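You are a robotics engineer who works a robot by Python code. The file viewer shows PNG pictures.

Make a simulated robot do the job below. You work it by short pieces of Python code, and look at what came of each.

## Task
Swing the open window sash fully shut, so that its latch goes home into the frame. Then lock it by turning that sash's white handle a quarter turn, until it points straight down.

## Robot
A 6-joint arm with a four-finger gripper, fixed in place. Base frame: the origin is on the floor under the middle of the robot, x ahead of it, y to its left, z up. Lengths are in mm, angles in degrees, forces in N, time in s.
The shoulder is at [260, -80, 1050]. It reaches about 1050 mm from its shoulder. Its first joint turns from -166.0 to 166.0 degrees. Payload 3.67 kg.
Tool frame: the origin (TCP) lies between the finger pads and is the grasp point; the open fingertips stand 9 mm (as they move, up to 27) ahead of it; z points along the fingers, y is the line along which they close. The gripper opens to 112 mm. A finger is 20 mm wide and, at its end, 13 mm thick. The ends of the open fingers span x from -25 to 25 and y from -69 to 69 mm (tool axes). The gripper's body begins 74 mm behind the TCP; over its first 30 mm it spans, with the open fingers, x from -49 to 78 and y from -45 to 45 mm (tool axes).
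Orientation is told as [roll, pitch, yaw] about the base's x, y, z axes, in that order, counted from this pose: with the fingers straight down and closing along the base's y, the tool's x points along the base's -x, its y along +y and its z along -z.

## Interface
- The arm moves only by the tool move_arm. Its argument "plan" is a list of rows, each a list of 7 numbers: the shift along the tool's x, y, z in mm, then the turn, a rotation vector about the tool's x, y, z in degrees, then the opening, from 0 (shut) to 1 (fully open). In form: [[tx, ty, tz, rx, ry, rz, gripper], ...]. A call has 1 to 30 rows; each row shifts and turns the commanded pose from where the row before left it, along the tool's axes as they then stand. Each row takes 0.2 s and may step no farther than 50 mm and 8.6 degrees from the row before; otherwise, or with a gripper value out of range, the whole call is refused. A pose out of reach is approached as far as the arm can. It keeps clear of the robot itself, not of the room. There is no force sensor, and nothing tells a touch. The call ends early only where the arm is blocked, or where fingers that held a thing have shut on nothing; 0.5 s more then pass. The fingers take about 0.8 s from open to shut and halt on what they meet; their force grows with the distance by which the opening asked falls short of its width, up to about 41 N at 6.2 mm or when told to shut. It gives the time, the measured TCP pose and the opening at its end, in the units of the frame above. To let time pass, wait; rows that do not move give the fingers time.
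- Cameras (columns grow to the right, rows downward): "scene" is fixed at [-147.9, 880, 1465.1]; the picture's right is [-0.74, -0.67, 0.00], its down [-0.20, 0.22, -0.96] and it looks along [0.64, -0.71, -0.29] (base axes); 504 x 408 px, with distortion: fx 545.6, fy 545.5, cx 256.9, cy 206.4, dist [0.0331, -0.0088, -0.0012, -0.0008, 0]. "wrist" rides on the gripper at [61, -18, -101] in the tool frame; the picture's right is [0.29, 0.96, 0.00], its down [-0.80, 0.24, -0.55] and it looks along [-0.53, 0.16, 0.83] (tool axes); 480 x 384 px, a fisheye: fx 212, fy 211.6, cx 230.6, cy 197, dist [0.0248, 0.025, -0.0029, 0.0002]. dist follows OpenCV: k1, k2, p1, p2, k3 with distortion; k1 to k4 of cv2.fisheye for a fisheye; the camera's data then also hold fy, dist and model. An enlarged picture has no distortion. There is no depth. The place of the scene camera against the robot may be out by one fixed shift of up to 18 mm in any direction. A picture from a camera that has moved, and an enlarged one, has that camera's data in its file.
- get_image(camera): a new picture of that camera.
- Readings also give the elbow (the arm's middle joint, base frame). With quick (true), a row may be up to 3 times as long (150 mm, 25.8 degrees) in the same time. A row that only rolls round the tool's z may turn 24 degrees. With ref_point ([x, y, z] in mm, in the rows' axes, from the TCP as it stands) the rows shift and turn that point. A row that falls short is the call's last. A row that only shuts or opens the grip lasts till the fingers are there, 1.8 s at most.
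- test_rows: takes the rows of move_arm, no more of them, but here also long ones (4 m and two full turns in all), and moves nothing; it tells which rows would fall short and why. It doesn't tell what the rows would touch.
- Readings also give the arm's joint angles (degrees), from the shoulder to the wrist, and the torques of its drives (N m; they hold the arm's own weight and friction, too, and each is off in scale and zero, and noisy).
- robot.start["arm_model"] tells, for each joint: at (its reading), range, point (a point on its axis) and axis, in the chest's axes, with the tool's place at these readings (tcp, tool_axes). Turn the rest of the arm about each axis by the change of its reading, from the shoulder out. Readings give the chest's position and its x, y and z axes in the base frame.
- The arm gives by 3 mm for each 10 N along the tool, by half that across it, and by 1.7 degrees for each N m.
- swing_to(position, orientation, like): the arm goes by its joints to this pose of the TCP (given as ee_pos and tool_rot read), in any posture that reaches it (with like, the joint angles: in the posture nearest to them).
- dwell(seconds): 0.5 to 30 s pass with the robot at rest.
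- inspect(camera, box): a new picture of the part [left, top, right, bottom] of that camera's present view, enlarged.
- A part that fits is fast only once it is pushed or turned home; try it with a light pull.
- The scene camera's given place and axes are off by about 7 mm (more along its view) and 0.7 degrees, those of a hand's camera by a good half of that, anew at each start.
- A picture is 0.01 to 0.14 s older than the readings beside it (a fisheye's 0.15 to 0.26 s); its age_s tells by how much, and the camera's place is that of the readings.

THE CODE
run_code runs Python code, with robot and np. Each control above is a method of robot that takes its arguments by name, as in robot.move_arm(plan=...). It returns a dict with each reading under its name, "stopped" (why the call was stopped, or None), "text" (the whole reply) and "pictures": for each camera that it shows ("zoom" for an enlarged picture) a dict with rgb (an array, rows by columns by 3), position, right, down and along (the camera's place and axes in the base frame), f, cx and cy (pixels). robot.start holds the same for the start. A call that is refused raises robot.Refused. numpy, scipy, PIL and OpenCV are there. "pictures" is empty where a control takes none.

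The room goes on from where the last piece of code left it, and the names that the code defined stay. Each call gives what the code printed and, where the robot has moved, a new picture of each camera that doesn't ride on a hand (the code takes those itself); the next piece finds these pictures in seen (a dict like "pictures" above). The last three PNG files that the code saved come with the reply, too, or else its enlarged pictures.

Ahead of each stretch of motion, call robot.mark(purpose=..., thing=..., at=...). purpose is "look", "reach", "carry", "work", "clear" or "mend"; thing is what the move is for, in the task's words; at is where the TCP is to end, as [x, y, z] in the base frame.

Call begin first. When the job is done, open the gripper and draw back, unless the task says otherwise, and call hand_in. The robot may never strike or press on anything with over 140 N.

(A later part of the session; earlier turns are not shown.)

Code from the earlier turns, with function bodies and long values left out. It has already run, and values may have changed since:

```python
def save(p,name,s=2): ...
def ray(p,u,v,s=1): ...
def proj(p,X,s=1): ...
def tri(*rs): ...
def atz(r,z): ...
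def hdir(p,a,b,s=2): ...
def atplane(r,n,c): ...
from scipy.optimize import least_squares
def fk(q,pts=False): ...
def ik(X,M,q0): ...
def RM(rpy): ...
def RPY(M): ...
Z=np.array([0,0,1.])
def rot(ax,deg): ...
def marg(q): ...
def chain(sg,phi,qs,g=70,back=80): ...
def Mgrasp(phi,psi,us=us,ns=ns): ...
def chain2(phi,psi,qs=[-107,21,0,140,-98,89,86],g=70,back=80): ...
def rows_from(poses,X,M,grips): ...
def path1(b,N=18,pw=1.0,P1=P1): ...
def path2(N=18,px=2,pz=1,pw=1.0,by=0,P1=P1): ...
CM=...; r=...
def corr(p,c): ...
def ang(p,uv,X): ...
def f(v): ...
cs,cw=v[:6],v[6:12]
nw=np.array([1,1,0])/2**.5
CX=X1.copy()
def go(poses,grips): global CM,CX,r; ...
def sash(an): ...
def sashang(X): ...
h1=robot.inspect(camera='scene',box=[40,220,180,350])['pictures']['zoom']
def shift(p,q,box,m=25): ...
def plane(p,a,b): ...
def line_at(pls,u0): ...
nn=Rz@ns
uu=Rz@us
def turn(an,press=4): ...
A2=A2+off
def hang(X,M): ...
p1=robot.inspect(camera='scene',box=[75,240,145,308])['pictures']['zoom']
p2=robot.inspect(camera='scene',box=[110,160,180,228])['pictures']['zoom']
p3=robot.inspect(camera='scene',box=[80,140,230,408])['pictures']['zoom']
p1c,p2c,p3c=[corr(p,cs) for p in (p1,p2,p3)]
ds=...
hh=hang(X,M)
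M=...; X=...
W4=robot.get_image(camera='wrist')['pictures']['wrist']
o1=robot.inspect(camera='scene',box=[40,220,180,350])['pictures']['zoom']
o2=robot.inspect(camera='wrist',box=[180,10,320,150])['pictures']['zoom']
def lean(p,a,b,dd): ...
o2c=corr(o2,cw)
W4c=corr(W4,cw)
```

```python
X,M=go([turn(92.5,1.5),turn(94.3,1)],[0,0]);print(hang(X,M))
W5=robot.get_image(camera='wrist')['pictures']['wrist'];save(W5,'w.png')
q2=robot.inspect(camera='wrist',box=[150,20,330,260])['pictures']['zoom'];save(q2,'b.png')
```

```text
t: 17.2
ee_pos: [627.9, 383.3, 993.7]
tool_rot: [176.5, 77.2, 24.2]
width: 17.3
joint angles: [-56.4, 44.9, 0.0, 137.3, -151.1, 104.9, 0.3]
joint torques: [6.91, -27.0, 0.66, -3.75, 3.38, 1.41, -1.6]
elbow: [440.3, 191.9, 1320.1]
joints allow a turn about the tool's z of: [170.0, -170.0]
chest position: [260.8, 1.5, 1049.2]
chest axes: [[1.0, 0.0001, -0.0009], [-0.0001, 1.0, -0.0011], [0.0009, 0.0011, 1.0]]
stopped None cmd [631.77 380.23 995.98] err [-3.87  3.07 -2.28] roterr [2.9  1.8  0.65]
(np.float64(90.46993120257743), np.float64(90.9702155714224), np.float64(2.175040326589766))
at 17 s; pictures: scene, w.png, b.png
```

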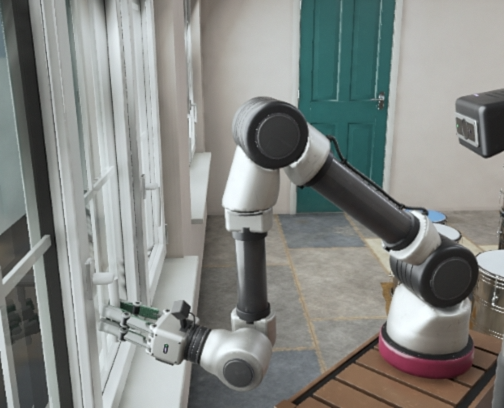

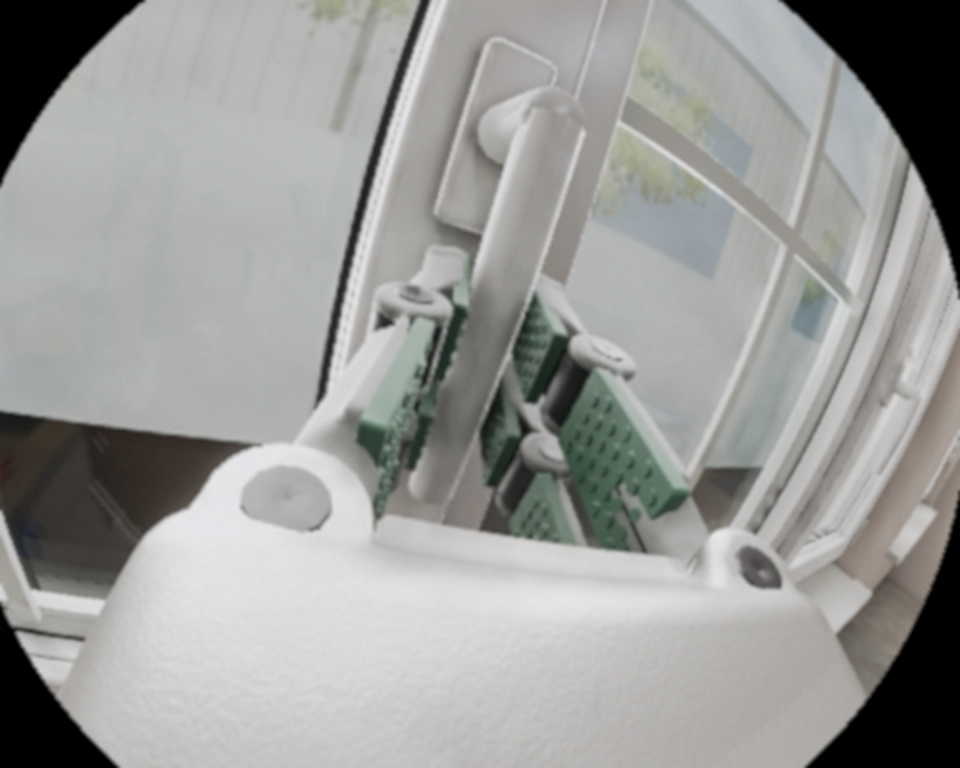

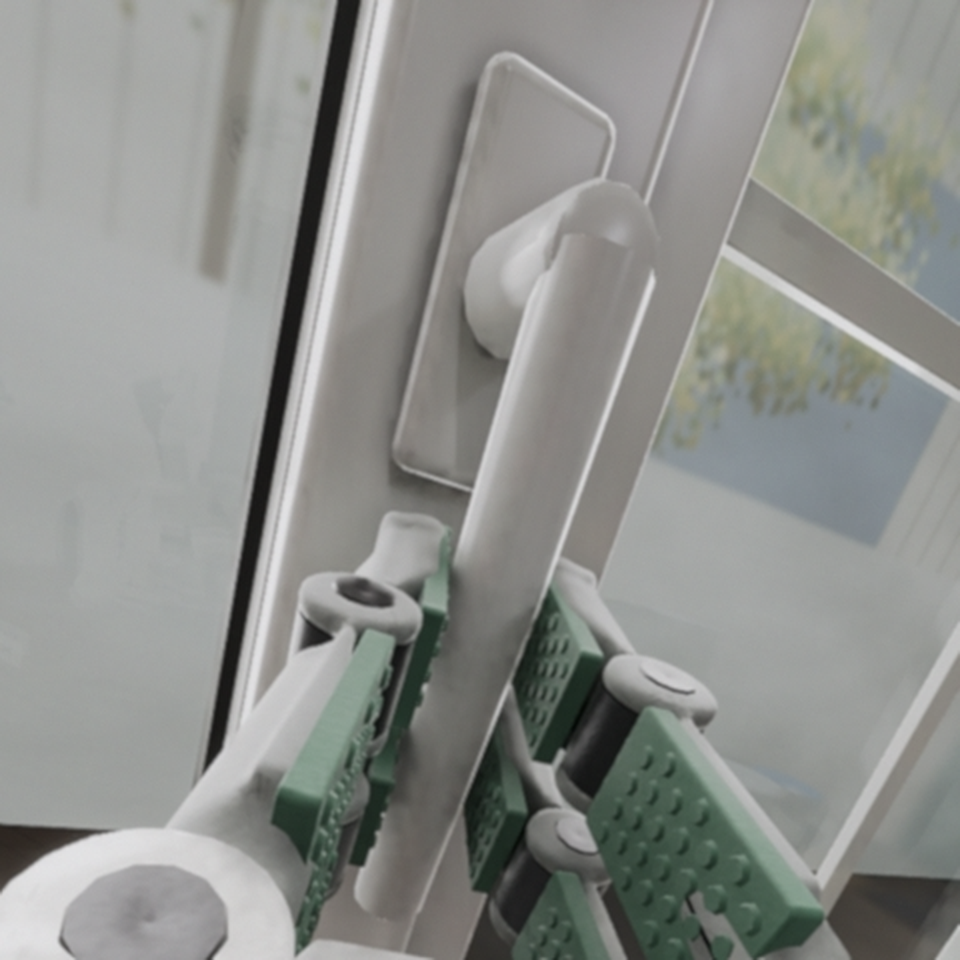

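```python
q2c=corr(q2,cw)
print('edges',lean(q2c,(810,0),(603,595),60),lean(q2c,(361,0),(222,760),70),'lever',lean(q2c,(597,285),(388,895),0))
EX,EM=turn(90.5,0)
def retreat():
    out=[]
    for d in (6,18,36,60,88,114,132,140):
        t=max(0,(d-30)/110)
        out.append((EX-d*nn+0.33*d*uu+Z*(55*t**1.5),rot(uu,14*t)@EM))
    return out
q=np.array(r['joint angles'])
for x,m in retreat():
    q,e=ik(x,m,q);print(x,q,round(marg(q)))
ps=[(EX,EM)]+retreat()
print(robot.test_rows(plan=rows_from(ps,CX,CM,[.4,.4,.4,.5,.7,.9,1,1,1]))['text'])
```

```text
edges 92.09 90.86 lever 88.77
[622.   380.11 995.87] [ -57.33   44.11    0.    138.33 -149.51  103.97    0.69] 9
[610.71 374.42 995.87] [ -58.45   43.84    0.    140.06 -148.19  105.2     1.53] 7
[593.78 365.89 996.58] [ -60.28   42.9     0.    142.84 -146.13  105.93    2.44] 4
[ 571.21  354.52 1003.71] [ -63.05   39.26    0.    147.06 -143.57  103.34    2.03] 0
[ 544.88  341.26 1016.93] [ -66.77   33.85    0.    151.65 -140.26   99.08    0.68] -5
[ 520.43  328.94 1032.58] [ -70.77   27.8     0.    155.36 -136.63   93.98   -1.67] -8
[ 503.5   320.41 1044.98] [ -73.92   23.05    0.    157.53 -133.6    89.9    -4.11] -11
[ 495.98  316.62 1050.87] [ -75.43   20.8     0.    158.37 -132.06   87.97   -5.45] -11
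would fall short: row 6, 7, 8, 9 (row 6: joint 3 at its end (1 is at the shoulder); short by 34.0 mm and 4.0 degrees; another posture of the arm reaches the last pose)
at 17 s; pictures: scene
```

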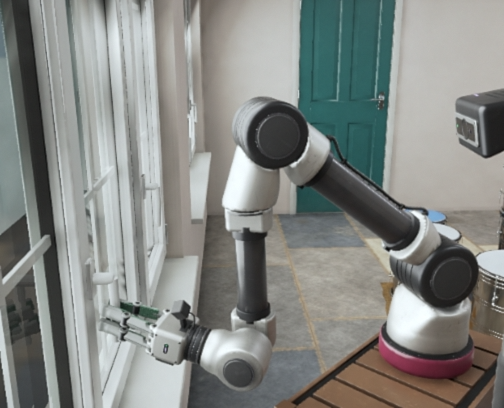

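```python
from scipy.ndimage import map_coordinates,gaussian_filter
def edge(p,a,b,w=7,sign=0):
    g=gaussian_filter(p['rgb'].astype(float).mean(2),0.7)
    a=(np.array(a)+.5)/2-.5;b=(np.array(b)+.5)/2-.5;d=(b-a)/np.linalg.norm(b-a);n=np.array([d[1],-d[0]])
    ss=np.arange(-w/2,w/2+.01,.1);P=[]
    for t in np.linspace(0.03,.97,40):
        c=a+(b-a)*t;xy=c+ss[:,None]*n;gr=np.gradient(map_coordinates(g,[xy[:,1],xy[:,0]],order=3,mode='nearest'))
        k=np.argmax(gr*sign if sign else abs(gr));P.append((t,ss[k]))
    P=np.array(P);co=least_squares(lambda c:c[0]+c[1]*P[:,0]-P[:,1],[0,0],loss='cauchy',f_scale=.3).x
    A=a+co[0]*n;B=b+co.sum()*n
    return (A+.5)*2-.5,(B+.5)*2-.5,np.median(abs(co[0]+co[1]*P[:,0]-P[:,1]))
for nm,a_,b_,sg in [('gasketL',(337,0),(206,770),-1),('gasketR',(361,0),(223,750),1),('mullion',(722,255),(603,590),0),('sashedge',(714,0),(652,195),-1),('leverL',(535,275),(458,540),1),('leverR',(655,285),(562,550),-1)]:
    A,B,e=edge(q2,a_,b_,sign=sg);print(nm,A,B,round(e,2),lean(q2c,A,B,0))
t1=robot.inspect(camera='wrist',box=[190,200,260,270])['pictures']['zoom'];save(t1,'a.png')
t2=robot.inspect(camera='wrist',box=[230,25,310,105])['pictures']['zoom'];save(t2,'b.png')
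def retreat(su,sz,pit,yaw):
    out=[]
    for d in (6,18,36,60,86,108,122,128):
        t=max(0,(d-25)/103)
        out.append((EX-d*nn+(0.33*d+su*t**1.5)*uu+Z*(sz*t**1.5),rot(Z,yaw*t)@rot(uu,pit*t)@EM))
    return out
for prm in [(60,0,10,0),(90,0,10,0),(60,0,12,-10),(30,0,12,-20),(90,20,12,-8)]:
    q=np.array(r['joint angles']);mm=[]
    for x,m in retreat(*prm):
        q,e=ik(x,m,q);mm.append(round(marg(q)))
    print(prm,x,q,mm)
```

```text
gasketL [336.94  -0.01] [203.19 769.52] 0.04 90.82
gasketR [360.49  -0.09] [222.19 749.85] 0.02 90.74
mullion [717.33 253.34] [596.31 587.62] 0.07 90.85
sashedge [713.99  -0.  ] [650.91 194.65] 0.04 90.85
leverL [534.23 274.78] [458.3  540.09] 0.05 90.65
leverR [653.96 284.63] [561.09 549.68] 0.02 89.99
(60, 0, 10, 0) [464.84 364.73 995.87] [ -84.32   35.58    0.    151.04 -122.78   95.95    1.94] [9, 7, 4, 1, -2, -3, -4, -4]
(90, 0, 10, 0) [443.62 385.95 995.87] [ -88.79   36.11    0.    147.96 -118.5    94.29   -0.05] [9, 7, 4, 1, -1, -1, -1, -1]
(60, 0, 12, -10) [464.84 364.73 995.87] [ -89.88   35.23    0.    146.26 -107.62   90.88   -2.81] [9, 7, 4, 2, 0, 0, 0, 1]
(30, 0, 12, -20) [486.05 343.52 995.87] [-89.79  35.93   0.   143.66 -97.73  90.37  -4.64] [9, 7, 5, 2, 2, 2, 3, 3]
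(90, 20, 12, -8) [ 443.62  385.95 1015.87] [ -92.79   32.78    0.    144.34 -106.73   89.6    -6.99] [9, 7, 4, 2, 0, 1, 2, 3]
at 17 s; pictures: a.png, b.png
```

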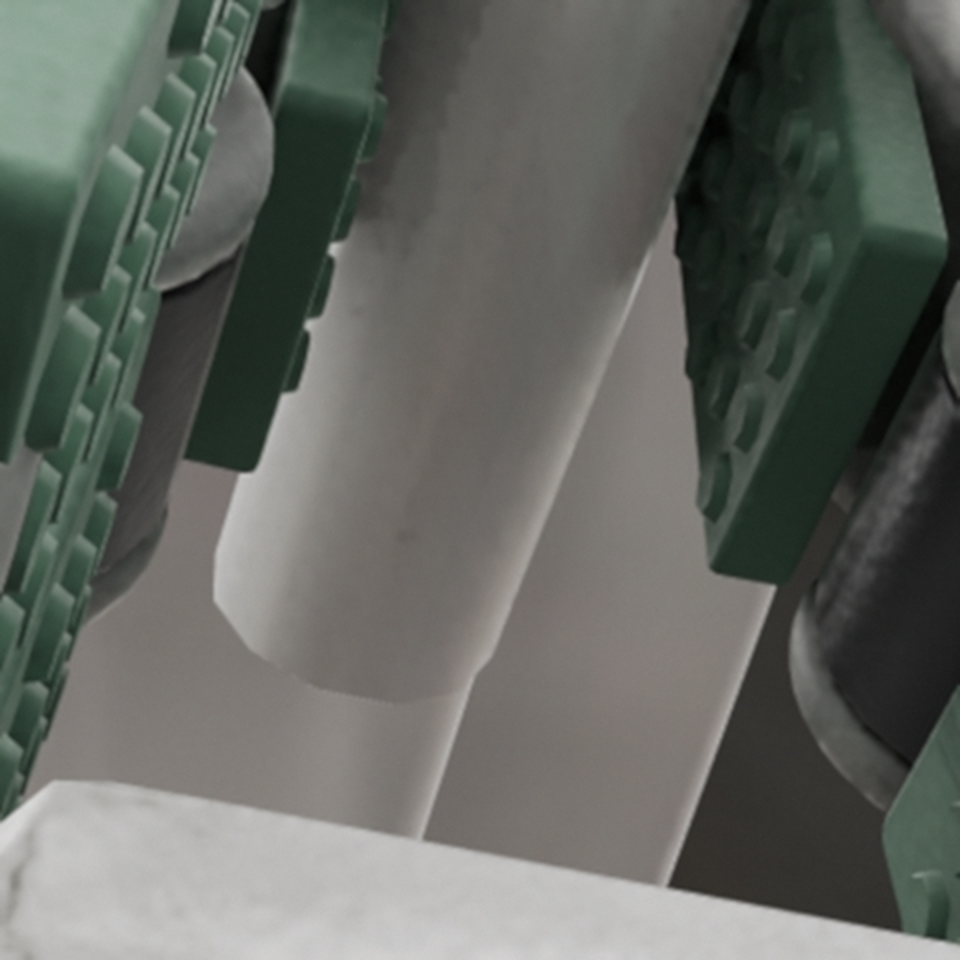

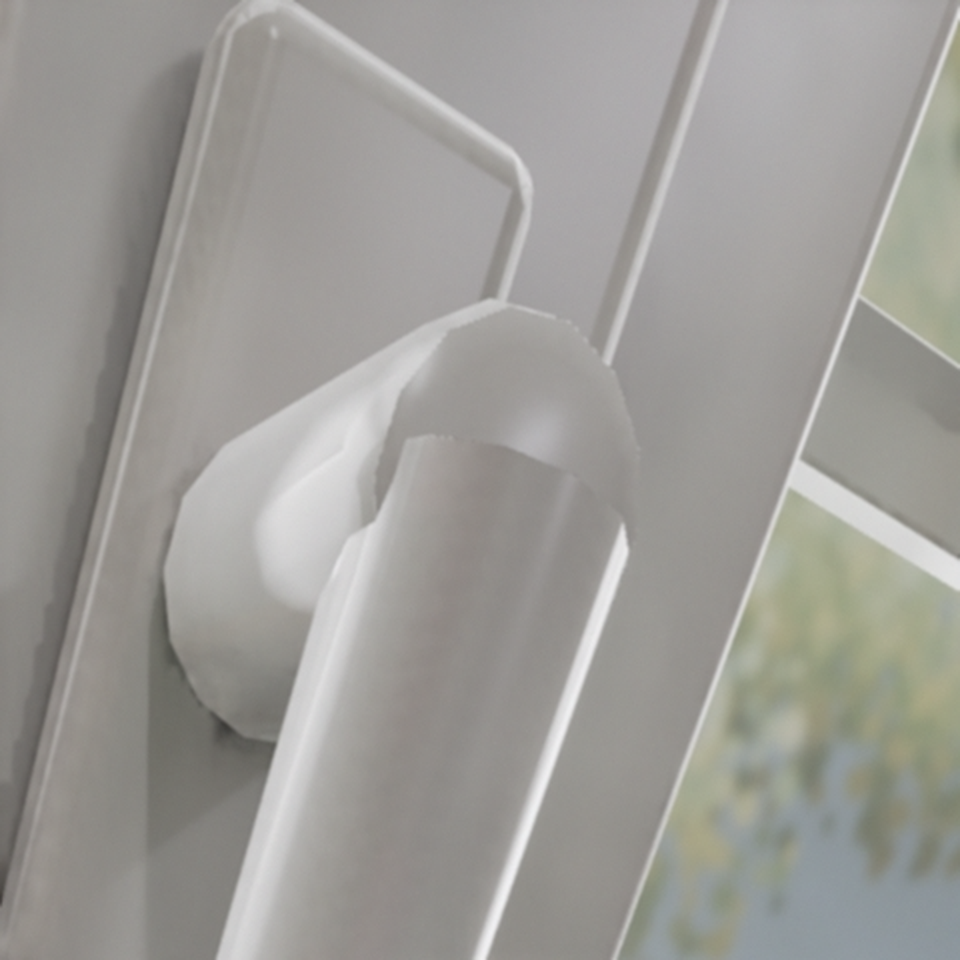

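```python
ps=[(EX,EM),(EX,EM)]+retreat(50,10,12,-22)
gs=[0,.38,.38,.4,.5,.7,.9,1,1,1]
rows=rows_from(ps,CX,CM,gs)
print(max(np.linalg.norm(x[:3]) for x in rows),max(np.linalg.norm(x[3:6]) for x in rows))
tr=robot.test_rows(plan=rows)['text'];print(tr)
_rf=rows_from
def rows_from(*a): return [[round(v,4)+0.0 for v in row] for row in _rf(*a)]
if tr.startswith('every'):
    robot.mark(purpose='clear',thing="the sash's white handle",at=[float(v) for v in ps[-1][0]])
    X,M=go(ps,gs)
    W6=robot.get_image(camera='wrist')['pictures']['wrist'];save(W6,'w.png')
    u1=robot.inspect(camera='scene',box=[40,220,180,350])['pictures']['zoom'];save(u1,'a.png')
    c=proj(corr(W6,cw),A2-50*Z)[0]
    u2=robot.inspect(camera='wrist',box=[int(max(0,c[0]-70)),int(max(0,c[1]-70)),int(c[0]+70),int(c[1]+70)])['pictures']['zoom'];save(u2,'b.png')
    print('sash shift px',shift(h1,u1,(60,70,260,220)))
```

```text
33.81336757532288 6.325239190852859
every row is in reach
t: 20.2
ee_pos: [473.7, 358.1, 1004.5]
tool_rot: [95.5, 85.7, -78.6]
width: 111.9
joint angles: [-92.8, 35.6, 0.0, 140.4, -93.0, 90.3, -8.3]
joint torques: [-0.4, -24.96, 0.51, -4.28, -0.04, 1.96, 0.05]
elbow: [246.1, 197.3, 1370.3]
joints allow a turn about the tool's z of: [180.0, -160.0]
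chest position: [261.0, 1.3, 1049.2]
chest axes: [[1.0, 0.0, -0.001], [0.0, 1.0, -0.0009], [0.001, 0.0009, 1.0]]
stopped None cmd [ 471.91  357.66 1005.87] err [ 1.79  0.44 -1.37] roterr [-0.04  0.02  0.4 ]
sash shift px (np.float64(-4.09), np.float64(0.16), 1.0)
at 20 s; pictures: scene, w.png, a.png, b.png
```

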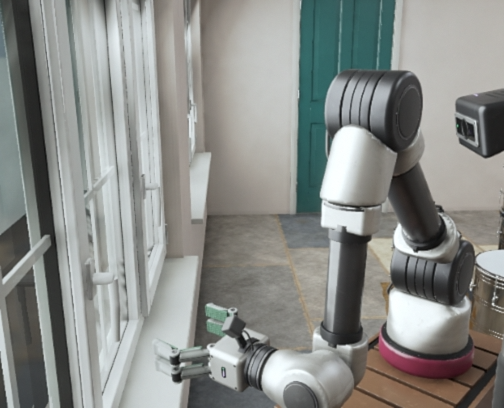

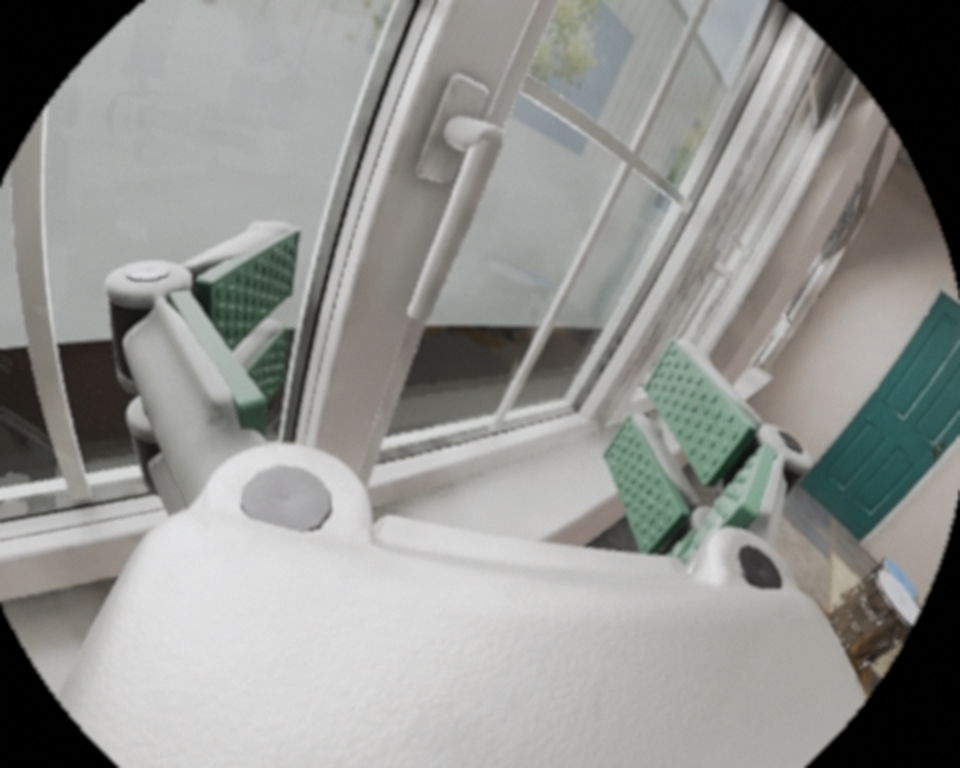

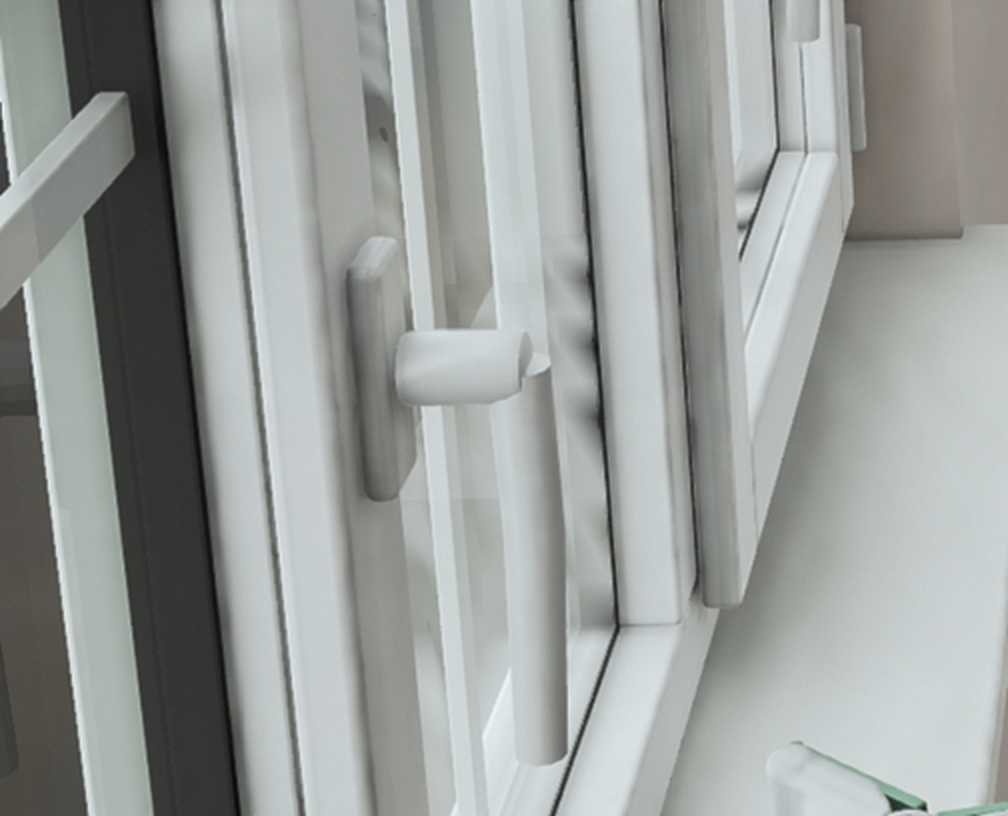

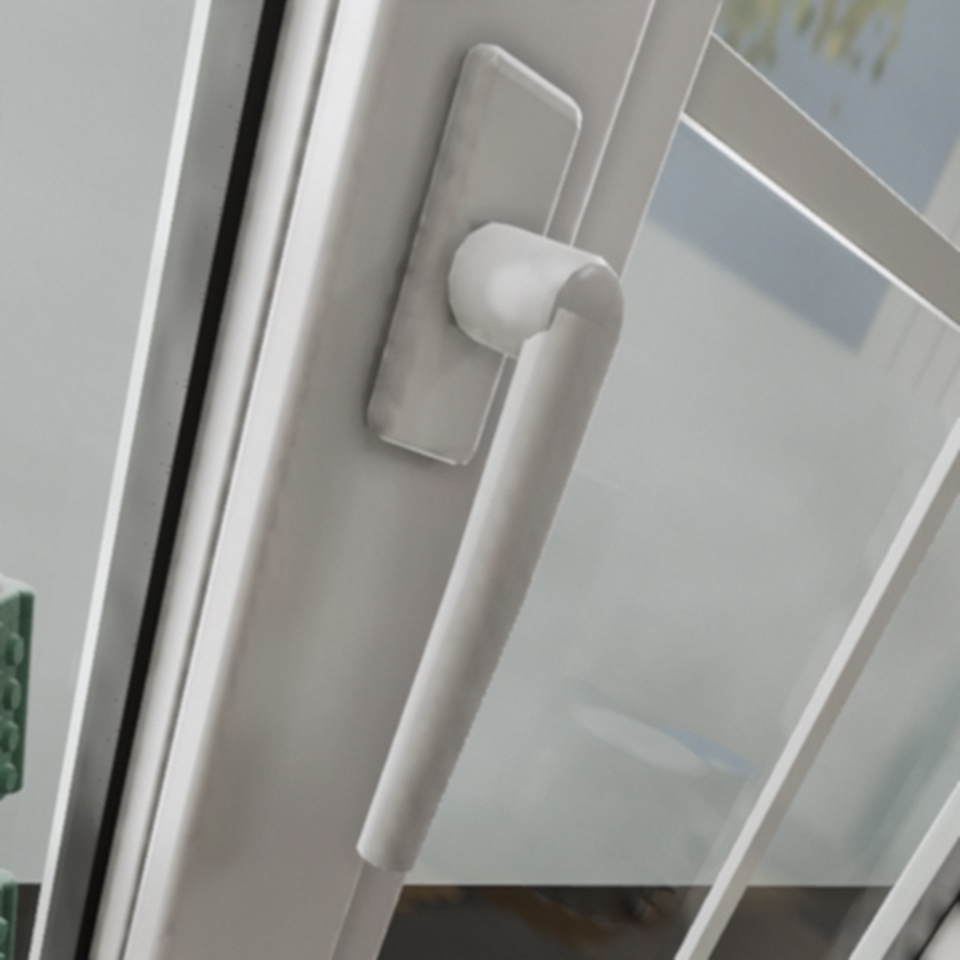

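```python
u1c,u2c=corr(u1,cs),corr(u2,cw)
Pt,e1=tri(ray(u1c,523,365,2),ray(u2c,585,312,2));Pb,e2=tri(ray(u1c,542,755,2),ray(u2c,385,858,2));d=Pb-Pt
print(Pt,Pb,e1,e2,'angle',np.degrees(np.arctan2(-d[2],d@uu)))
A,B,e=edge(u2,(288,0),(91,958),sign=1);print('upright edge reads',lean(u2c,A,B,0))
```

```text
[ 628.58  384.01 1068.75] [631.16 386.21 947.29] [0.2, 0.2] [1.1, 1.1] angle 90.12754187777647
upright edge reads 89.55
at 20 s; pictures: none, as the robot has not moved
```

Request:
hand_in()

```text
Handed in.
```

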